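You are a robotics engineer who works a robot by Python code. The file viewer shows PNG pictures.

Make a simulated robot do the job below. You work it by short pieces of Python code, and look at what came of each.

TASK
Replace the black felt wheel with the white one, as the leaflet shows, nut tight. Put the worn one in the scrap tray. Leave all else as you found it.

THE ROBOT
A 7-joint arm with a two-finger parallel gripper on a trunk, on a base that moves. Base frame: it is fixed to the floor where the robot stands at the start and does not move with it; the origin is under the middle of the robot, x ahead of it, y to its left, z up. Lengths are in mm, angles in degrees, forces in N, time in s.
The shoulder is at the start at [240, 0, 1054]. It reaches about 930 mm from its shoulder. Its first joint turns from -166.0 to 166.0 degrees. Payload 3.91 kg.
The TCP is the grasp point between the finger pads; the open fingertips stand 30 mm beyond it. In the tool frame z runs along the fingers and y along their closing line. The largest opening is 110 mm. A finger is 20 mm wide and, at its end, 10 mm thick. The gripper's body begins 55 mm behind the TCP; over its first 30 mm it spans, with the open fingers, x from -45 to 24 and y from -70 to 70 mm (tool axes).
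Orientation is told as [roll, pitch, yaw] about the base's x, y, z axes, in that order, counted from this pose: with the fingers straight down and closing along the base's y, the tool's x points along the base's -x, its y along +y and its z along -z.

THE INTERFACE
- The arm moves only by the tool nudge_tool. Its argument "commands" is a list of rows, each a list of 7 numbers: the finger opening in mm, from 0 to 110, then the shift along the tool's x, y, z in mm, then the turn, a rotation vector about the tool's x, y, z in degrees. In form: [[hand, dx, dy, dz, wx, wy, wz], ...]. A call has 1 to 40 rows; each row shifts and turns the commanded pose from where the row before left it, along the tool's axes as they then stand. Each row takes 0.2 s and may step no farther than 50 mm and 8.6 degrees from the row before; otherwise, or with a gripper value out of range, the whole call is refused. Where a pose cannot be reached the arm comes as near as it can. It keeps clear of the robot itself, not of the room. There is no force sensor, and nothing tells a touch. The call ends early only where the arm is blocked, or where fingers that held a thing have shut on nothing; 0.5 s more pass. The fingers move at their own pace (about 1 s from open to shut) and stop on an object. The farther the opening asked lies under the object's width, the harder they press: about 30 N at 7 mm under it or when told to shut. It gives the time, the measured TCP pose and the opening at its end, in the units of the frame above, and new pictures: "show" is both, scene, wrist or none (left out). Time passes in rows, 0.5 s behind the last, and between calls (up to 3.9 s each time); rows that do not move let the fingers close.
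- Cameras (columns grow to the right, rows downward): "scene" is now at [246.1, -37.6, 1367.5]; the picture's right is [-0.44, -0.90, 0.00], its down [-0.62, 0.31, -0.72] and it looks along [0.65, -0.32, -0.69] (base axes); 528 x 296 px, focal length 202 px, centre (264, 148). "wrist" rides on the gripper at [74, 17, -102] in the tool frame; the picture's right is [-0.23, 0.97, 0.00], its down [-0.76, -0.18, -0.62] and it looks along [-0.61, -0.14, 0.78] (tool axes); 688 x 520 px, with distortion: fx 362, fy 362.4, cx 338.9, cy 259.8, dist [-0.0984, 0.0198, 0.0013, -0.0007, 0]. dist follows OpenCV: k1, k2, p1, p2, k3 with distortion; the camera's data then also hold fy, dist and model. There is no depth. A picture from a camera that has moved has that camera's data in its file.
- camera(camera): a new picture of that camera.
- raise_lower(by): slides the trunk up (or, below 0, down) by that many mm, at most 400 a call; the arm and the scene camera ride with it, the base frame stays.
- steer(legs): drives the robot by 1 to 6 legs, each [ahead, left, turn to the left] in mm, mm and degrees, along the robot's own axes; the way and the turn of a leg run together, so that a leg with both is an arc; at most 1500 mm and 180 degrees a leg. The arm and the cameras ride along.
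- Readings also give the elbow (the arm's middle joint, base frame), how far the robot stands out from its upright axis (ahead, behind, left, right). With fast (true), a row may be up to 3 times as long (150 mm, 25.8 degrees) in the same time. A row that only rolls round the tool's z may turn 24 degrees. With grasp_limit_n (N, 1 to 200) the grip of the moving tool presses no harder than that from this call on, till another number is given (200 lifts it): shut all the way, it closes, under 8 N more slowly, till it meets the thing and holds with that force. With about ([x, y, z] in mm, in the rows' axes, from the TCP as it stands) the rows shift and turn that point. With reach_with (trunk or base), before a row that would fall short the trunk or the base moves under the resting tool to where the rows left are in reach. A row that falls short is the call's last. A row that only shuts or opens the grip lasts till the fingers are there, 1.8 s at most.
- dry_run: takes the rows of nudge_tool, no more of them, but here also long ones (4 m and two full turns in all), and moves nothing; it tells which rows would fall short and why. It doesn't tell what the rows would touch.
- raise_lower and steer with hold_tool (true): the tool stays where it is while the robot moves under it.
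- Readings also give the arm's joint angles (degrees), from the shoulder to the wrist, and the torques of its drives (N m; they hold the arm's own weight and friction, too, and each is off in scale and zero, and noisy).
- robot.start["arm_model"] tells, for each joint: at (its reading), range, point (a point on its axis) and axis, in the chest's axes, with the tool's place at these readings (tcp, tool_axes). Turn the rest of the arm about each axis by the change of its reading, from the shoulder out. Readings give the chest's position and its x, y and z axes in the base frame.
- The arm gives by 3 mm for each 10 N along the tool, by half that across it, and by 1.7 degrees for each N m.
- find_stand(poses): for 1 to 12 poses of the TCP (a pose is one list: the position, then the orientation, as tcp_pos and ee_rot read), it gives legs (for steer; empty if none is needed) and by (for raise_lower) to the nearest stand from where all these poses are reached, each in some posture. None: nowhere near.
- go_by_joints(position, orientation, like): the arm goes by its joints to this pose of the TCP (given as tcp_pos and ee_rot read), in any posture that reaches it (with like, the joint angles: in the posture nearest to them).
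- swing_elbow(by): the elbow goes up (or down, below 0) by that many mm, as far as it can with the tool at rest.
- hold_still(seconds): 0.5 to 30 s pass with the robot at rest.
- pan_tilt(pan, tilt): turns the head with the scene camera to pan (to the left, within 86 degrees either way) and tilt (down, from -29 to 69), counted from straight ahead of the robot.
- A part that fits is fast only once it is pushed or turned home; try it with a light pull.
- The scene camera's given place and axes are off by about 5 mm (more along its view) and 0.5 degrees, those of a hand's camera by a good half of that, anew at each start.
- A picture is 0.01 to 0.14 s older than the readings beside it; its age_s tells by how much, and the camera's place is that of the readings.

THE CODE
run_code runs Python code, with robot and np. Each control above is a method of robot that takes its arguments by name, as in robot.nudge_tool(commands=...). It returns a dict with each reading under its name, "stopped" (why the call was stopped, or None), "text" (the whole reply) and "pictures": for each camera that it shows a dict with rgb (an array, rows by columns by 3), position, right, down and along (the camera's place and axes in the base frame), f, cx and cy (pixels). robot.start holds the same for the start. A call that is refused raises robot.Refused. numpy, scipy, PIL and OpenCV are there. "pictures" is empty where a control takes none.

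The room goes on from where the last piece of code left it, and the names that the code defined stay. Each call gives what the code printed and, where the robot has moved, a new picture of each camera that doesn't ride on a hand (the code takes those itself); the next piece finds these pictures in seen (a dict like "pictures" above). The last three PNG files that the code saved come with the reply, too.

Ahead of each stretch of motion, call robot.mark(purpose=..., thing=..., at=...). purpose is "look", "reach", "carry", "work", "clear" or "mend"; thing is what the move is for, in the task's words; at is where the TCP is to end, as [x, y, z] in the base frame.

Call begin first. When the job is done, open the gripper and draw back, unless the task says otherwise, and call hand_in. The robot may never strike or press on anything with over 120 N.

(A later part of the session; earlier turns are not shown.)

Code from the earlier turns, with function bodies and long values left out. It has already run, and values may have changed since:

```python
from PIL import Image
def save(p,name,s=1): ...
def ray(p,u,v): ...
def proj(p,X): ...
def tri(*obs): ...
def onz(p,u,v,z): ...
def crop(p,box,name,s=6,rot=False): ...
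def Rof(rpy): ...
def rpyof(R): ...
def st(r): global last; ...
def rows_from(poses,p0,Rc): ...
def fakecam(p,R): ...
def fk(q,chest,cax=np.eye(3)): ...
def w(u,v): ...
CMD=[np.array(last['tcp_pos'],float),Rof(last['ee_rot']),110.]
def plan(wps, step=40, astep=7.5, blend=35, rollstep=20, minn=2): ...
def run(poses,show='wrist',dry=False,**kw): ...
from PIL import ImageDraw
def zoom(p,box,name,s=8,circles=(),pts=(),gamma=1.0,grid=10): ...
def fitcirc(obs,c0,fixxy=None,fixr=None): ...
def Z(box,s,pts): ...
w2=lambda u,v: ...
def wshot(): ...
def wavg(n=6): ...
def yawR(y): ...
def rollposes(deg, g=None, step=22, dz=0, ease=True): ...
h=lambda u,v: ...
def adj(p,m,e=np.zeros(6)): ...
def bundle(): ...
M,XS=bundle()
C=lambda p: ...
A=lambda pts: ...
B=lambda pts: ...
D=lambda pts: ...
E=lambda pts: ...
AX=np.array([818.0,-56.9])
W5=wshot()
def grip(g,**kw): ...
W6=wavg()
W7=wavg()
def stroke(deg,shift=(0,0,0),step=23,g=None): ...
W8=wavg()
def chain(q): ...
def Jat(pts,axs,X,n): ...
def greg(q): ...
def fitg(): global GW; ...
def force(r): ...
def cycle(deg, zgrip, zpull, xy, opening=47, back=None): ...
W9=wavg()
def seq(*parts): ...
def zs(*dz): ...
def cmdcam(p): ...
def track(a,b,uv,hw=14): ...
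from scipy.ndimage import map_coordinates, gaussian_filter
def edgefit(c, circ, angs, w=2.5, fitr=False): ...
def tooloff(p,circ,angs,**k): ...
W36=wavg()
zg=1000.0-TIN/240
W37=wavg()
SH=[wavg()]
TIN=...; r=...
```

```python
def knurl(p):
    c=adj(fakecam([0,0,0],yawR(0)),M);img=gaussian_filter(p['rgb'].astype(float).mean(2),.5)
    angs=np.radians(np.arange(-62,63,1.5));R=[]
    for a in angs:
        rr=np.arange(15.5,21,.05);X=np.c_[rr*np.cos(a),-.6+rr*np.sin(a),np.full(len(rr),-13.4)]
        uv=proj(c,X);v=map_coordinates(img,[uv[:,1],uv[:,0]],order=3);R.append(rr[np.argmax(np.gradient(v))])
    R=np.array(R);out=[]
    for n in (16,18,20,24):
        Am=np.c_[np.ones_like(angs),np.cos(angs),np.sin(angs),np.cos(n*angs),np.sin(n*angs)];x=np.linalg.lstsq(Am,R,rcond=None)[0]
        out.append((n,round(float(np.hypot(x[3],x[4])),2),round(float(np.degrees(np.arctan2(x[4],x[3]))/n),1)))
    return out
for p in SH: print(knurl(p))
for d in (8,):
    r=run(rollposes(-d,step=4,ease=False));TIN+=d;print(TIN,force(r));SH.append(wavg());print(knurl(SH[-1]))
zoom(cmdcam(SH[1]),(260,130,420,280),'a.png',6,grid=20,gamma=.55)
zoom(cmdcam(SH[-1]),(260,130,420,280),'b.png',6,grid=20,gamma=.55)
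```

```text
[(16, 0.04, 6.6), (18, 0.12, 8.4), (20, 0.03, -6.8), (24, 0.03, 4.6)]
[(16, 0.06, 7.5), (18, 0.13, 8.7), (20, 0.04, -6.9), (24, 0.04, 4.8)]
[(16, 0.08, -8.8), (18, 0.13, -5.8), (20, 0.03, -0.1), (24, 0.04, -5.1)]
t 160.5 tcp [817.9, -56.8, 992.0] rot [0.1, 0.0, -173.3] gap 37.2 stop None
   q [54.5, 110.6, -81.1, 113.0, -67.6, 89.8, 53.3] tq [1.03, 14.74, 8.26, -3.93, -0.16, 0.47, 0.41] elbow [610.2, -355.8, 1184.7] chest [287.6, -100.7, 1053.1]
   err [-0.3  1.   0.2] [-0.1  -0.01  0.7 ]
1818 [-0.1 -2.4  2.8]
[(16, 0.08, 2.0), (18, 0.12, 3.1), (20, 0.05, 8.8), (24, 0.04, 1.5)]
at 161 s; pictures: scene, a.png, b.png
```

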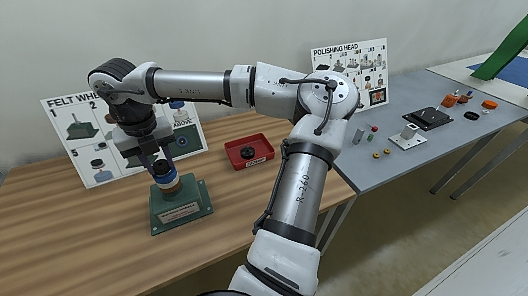

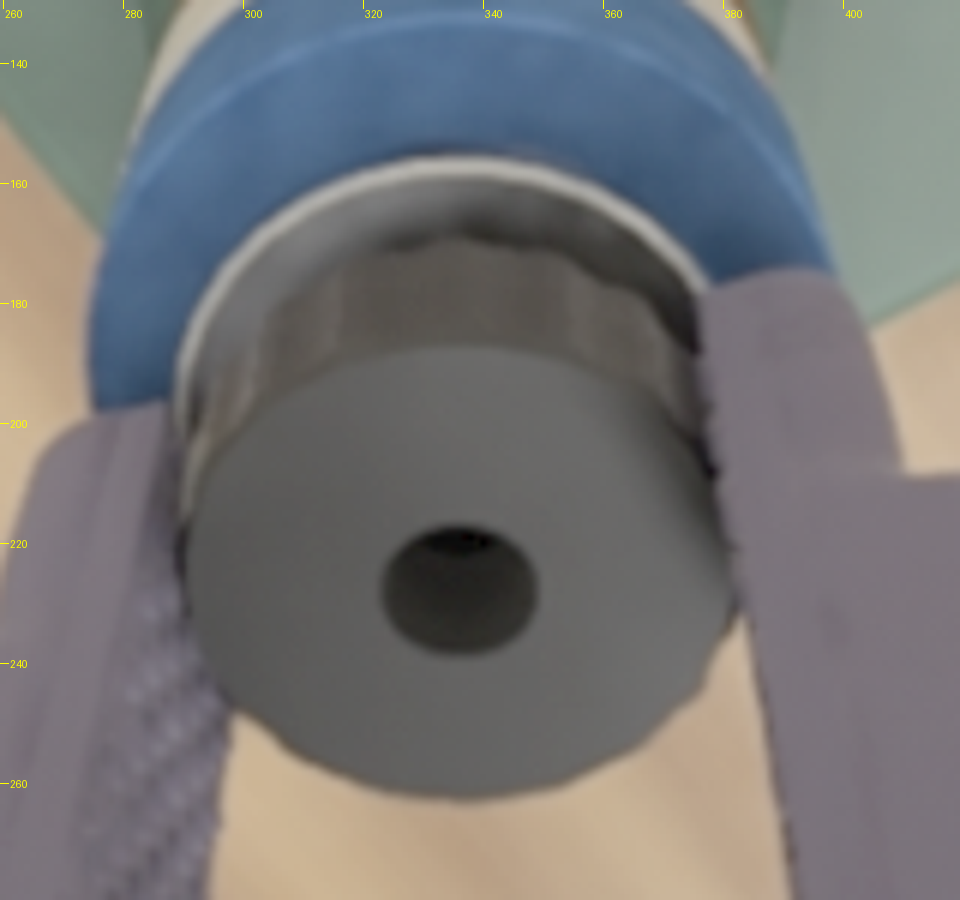

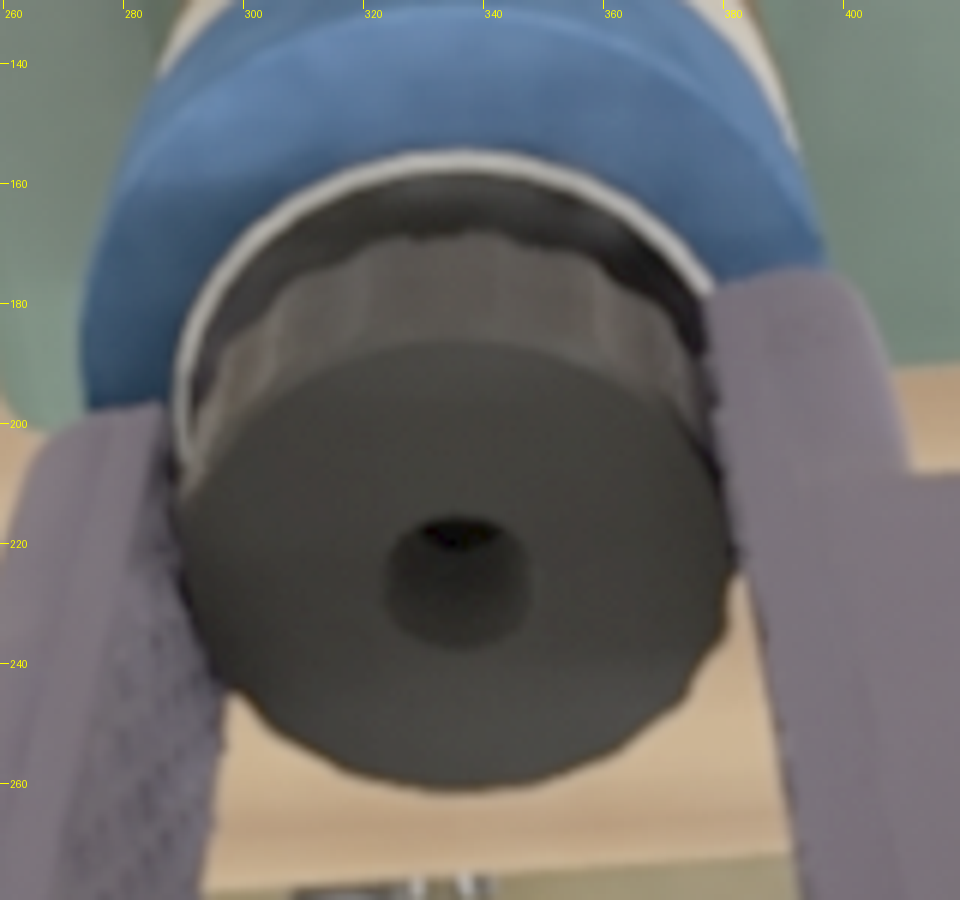

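```python
for n,p in dict(W5=W5,W6=W6,W7=W7,W8=W8,W9=W9).items(): print(n,knurl(p)[1])
ims=[]
L_=dict(W6=W6,W7=W7,W8=W8,W37=W37,S1700=SH[0],S1755=SH[1],S1810=SH[2],now=SH[3])
for n,p in L_.items():
    a=p['rgb'][206:246,316:356].astype(float);a=np.clip((a/70)**.7*255,0,255).astype(np.uint8)
    im=Image.fromarray(a).resize((360,360),Image.BICUBIC);ImageDraw.Draw(im).text((5,5),n,fill='red');ims.append(np.array(im))
    col=np.sqrt(p['rgb'][205:245,334:339].astype(float).mean((1,2)));vv=np.arange(0,39,.05);g=np.gradient(map_coordinates(col,[vv],order=3))
    i=np.argmin(g[:300]);j=i+np.argmax(g[i:i+200]);print(n,'bore edge',round(205+vv[i],2),'tip edge',round(205+vv[j],2),'diff',round(vv[j]-vv[i],2))
Image.fromarray(np.vstack([np.hstack(ims[:4]),np.hstack(ims[4:])])).save('t.png')
zoom(cmdcam(W7),(260,130,420,280),'a.png',6,grid=20,gamma=.55)
```

```text
W5 (18, 0.09, -9.1)
W6 (18, 0.1, -9.6)
W7 (18, 0.13, 3.4)
W8 (18, 0.08, 3.9)
W9 (18, 0.04, 6.5)
W6 bore edge 216.5 tip edge 221.35 diff 4.85
W7 bore edge 216.55 tip edge 221.3 diff 4.75
W8 bore edge 216.75 tip edge 220.3 diff 3.55
W37 bore edge 213.65 tip edge 217.3 diff 3.65
S1700 bore edge 217.55 tip edge 221.5 diff 3.95
S1755 bore edge 217.45 tip edge 221.95 diff 4.5
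S1810 bore edge 216.55 tip edge 221.65 diff 5.1
now bore edge 216.15 tip edge 221.2 diff 5.05
at 161 s; pictures: t.png, a.png
```

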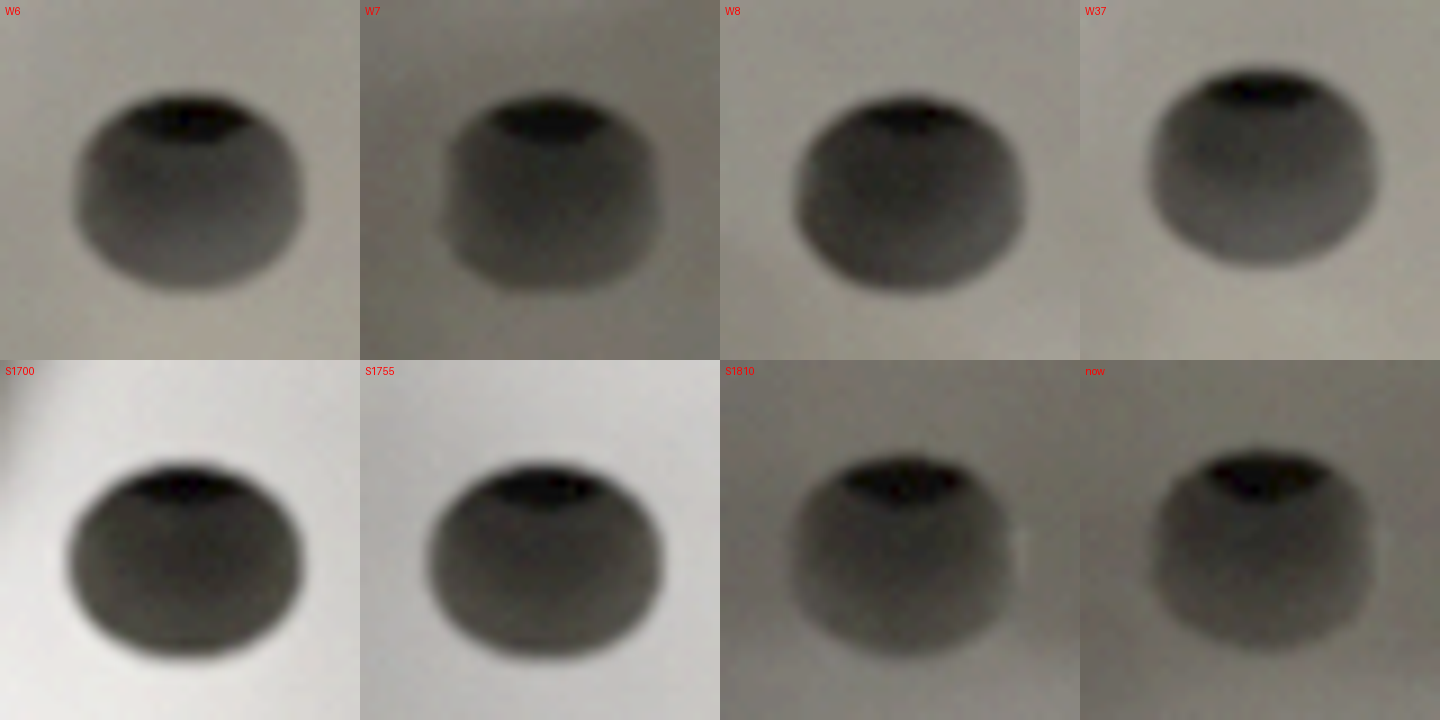

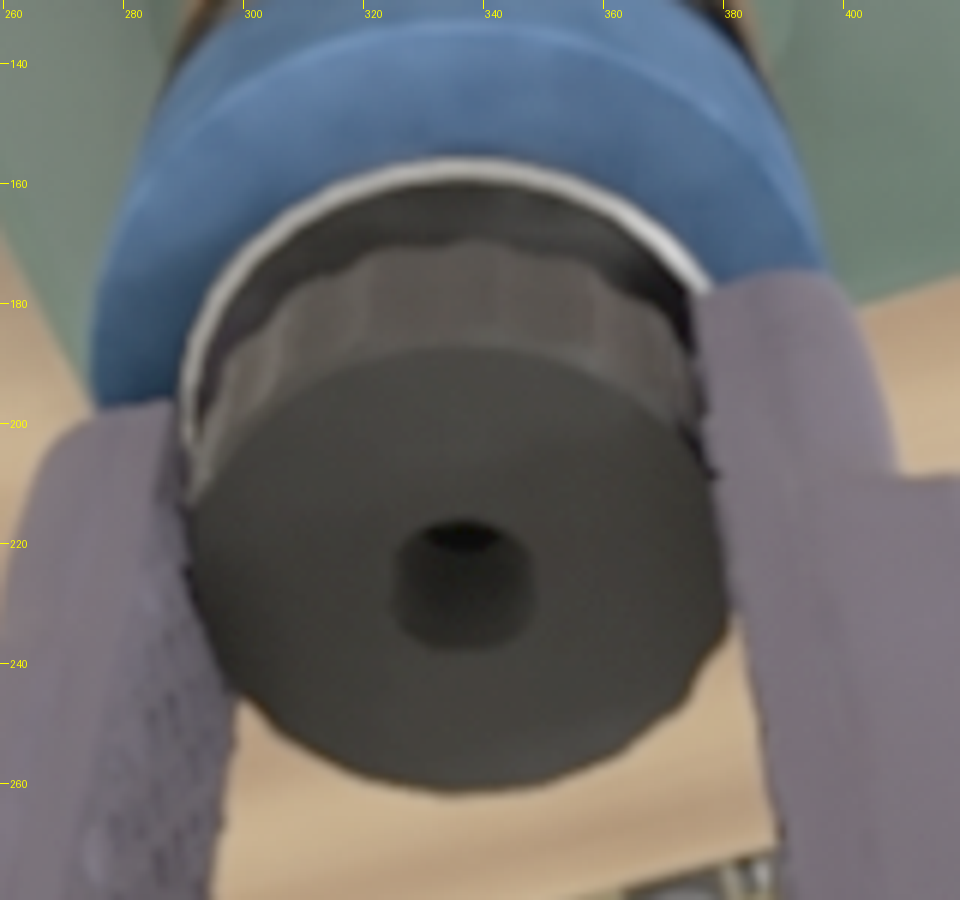

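```python
r=run(rollposes(-24,step=8,ease=False));TIN+=24;print(force(r));SH.append(wavg());print(knurl(SH[-1]))
```

```text
t 161.5 tcp [819.5, -57.1, 993.5] rot [0.0, -0.2, 163.3] gap 36.6 stop None
   q [54.4, 110.3, -81.0, 112.8, -67.7, 90.0, 76.7] tq [1.29, 15.45, 8.15, -4.8, -0.18, 0.02, 0.65] elbow [610.5, -353.2, 1184.0] chest [287.5, -100.8, 1053.6]
   err [1.3 0.7 1.7] [0.06 0.19 1.3 ]
[ 1.4 -1.3  2.7]
[(16, 0.09, 5.3), (18, 0.1, 7.1), (20, 0.04, -7.8), (24, 0.02, 2.4)]
at 161 s; pictures: scene
```

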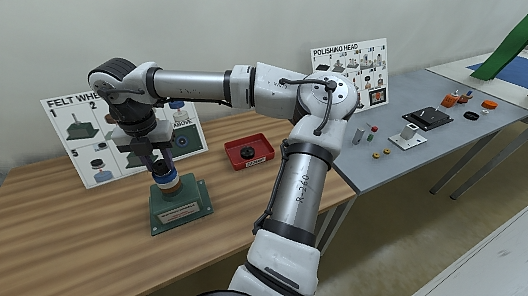

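```python
robot.mark(purpose='clear',thing='nut',at=[790,-57,1110])
r=run(seq(lambda:[(60,CMD[0],CMD[1])],lambda:plan([([818,-57.5,1050],CMD[1],80),([790,-57,1110],CMD[1],100)],blend=25)))
WF=wavg();save(WF,'w.png',2)
ps=[robot.camera(camera='scene')['pictures']['scene'] for i in range(6)];SF=ps[-1];SF['rgb']=np.mean([p['rgb'] for p in ps],0).astype(np.uint8)
crop(SF,(120,115,340,250),'c.png',7)
zoom(cmdcam(WF),(260,20,440,200),'b.png',6,[(*AX,979.6,18),(*AX,953,28.8,'lime')],grid=20,gamma=.7)
```

```text
t 164.2 tcp [789.3, -56.3, 1109.8] rot [-0.2, 0.0, 162.0] gap 99.3 stop None
   q [55.4, 114.6, -66.2, 107.8, -58.6, 102.7, 79.2] tq [-0.65, 12.7, 6.91, -4.06, -0.15, -0.02, 0.07] elbow [597.3, -347.3, 1218.1] chest [287.4, -100.9, 1053.4]
   err [-0.7  0.7 -0.2] [ 0.19 -0.06  0.  ]
at 164 s; pictures: scene, w.png, c.png, b.png
```

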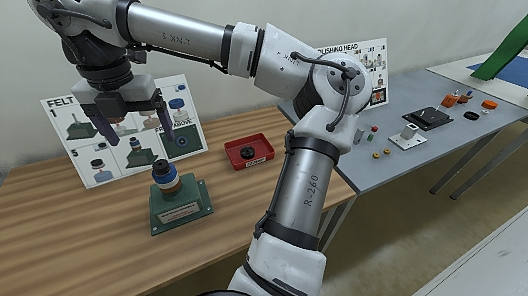

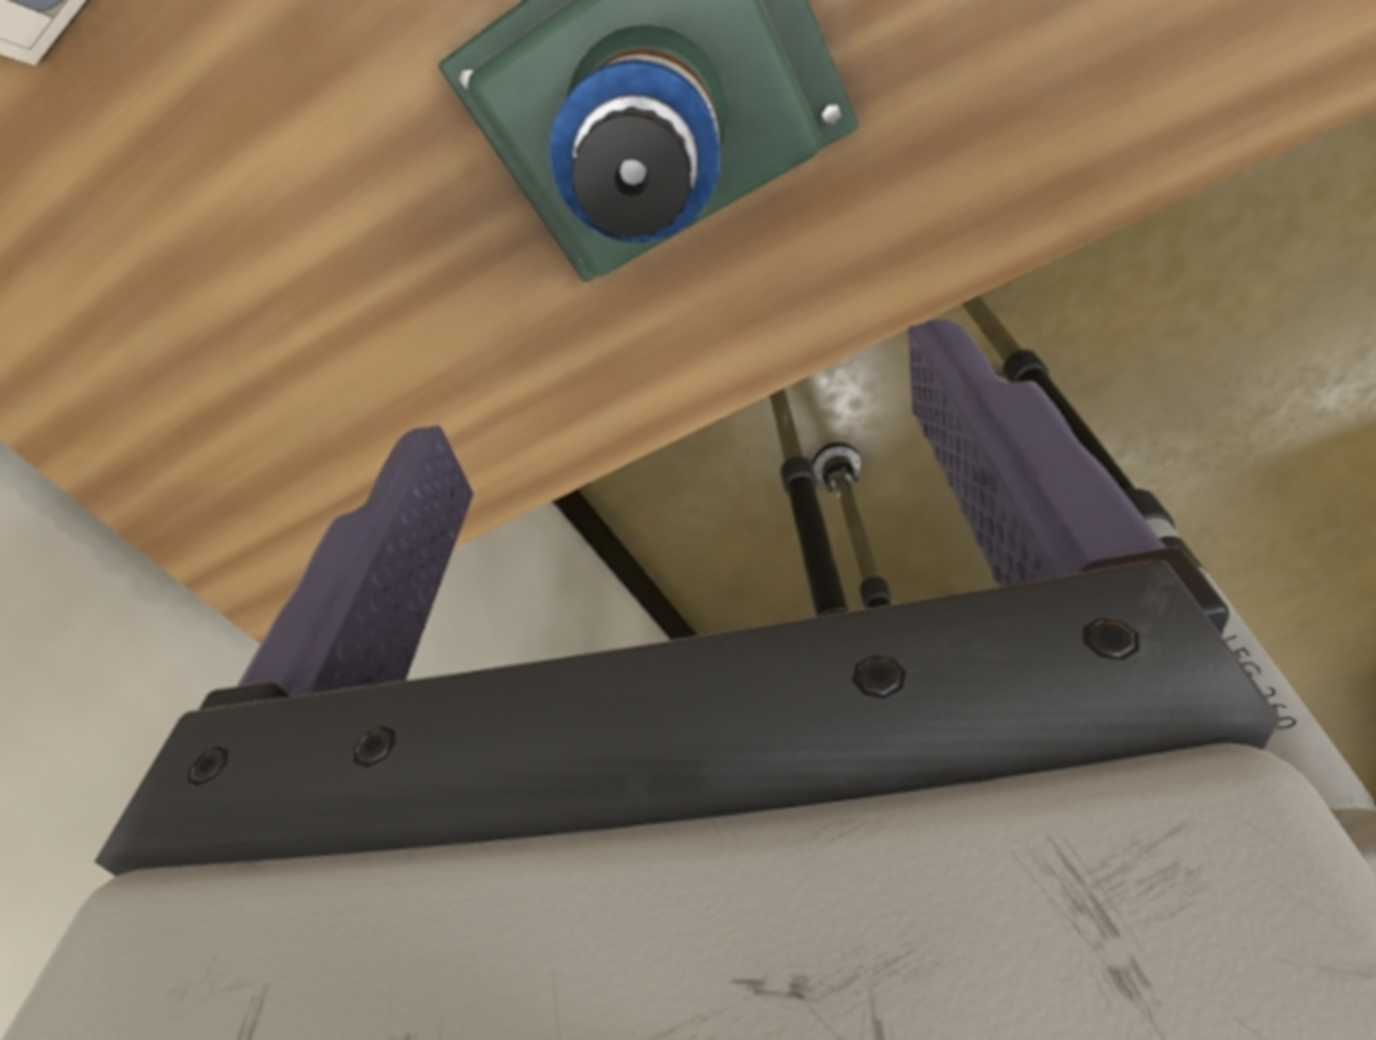

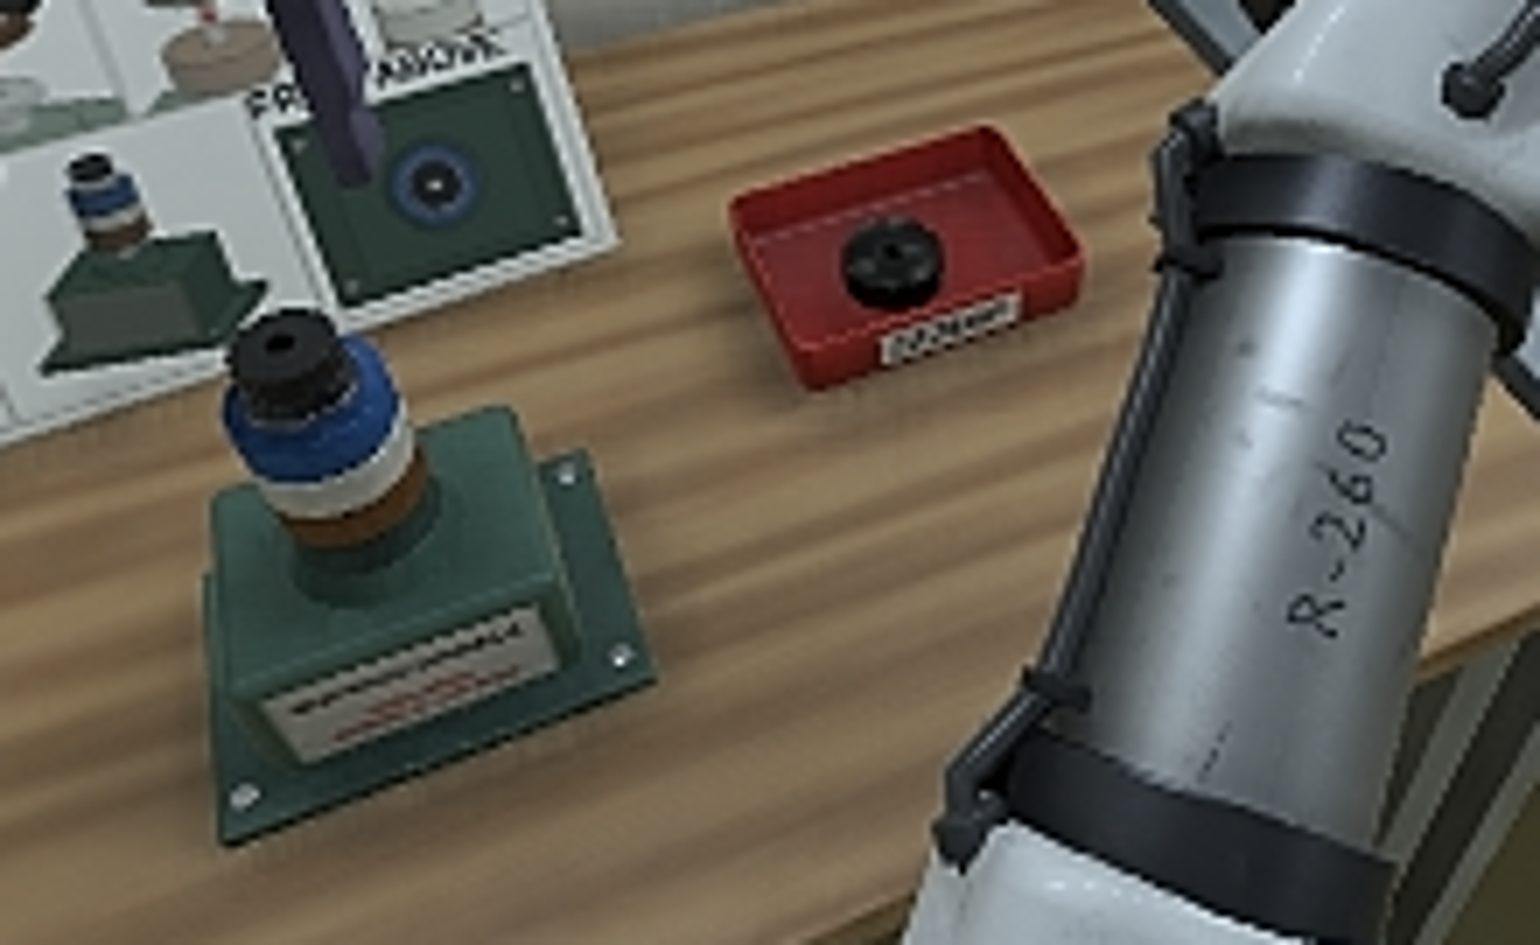

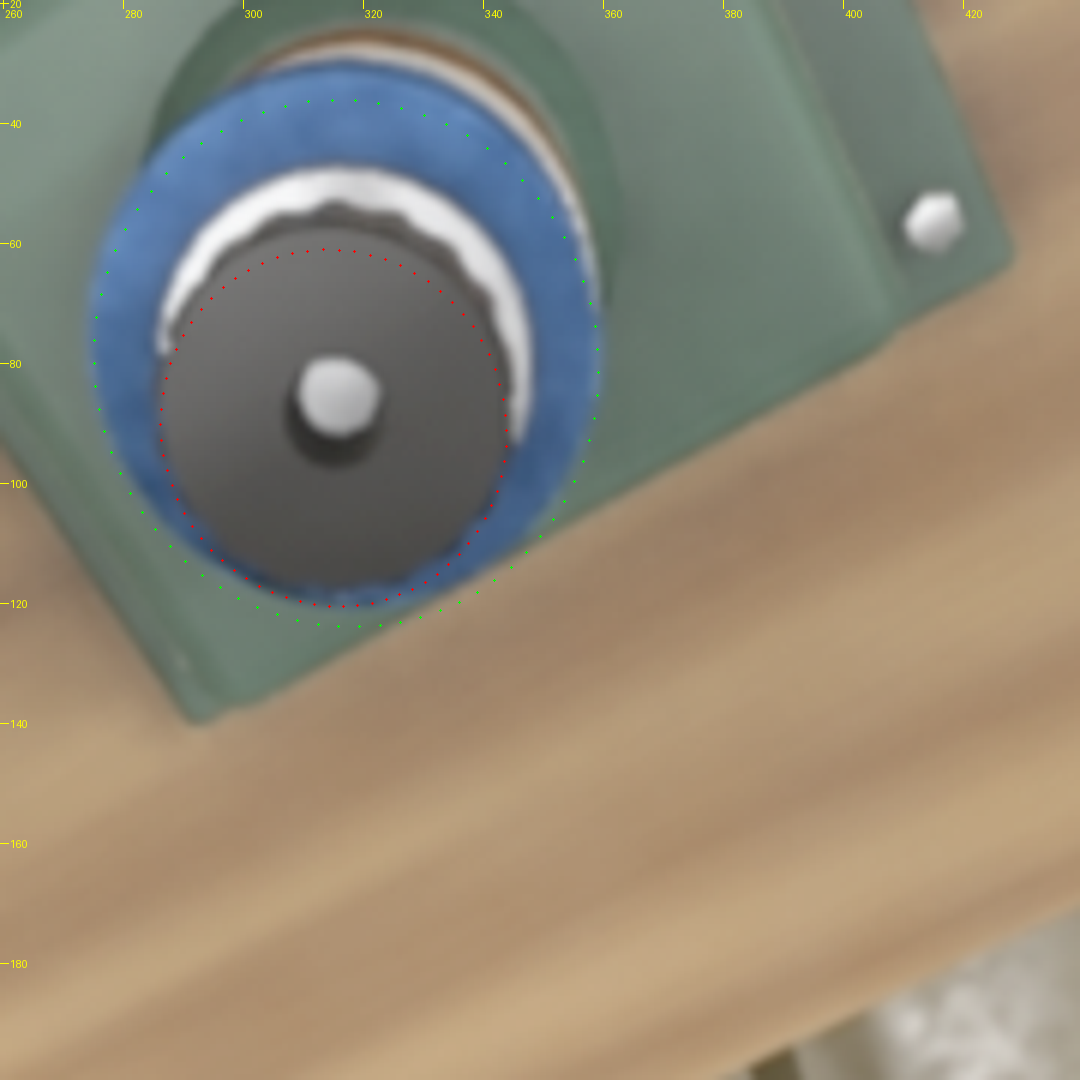

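Request:
hand_in()

```text
Handed in.
```

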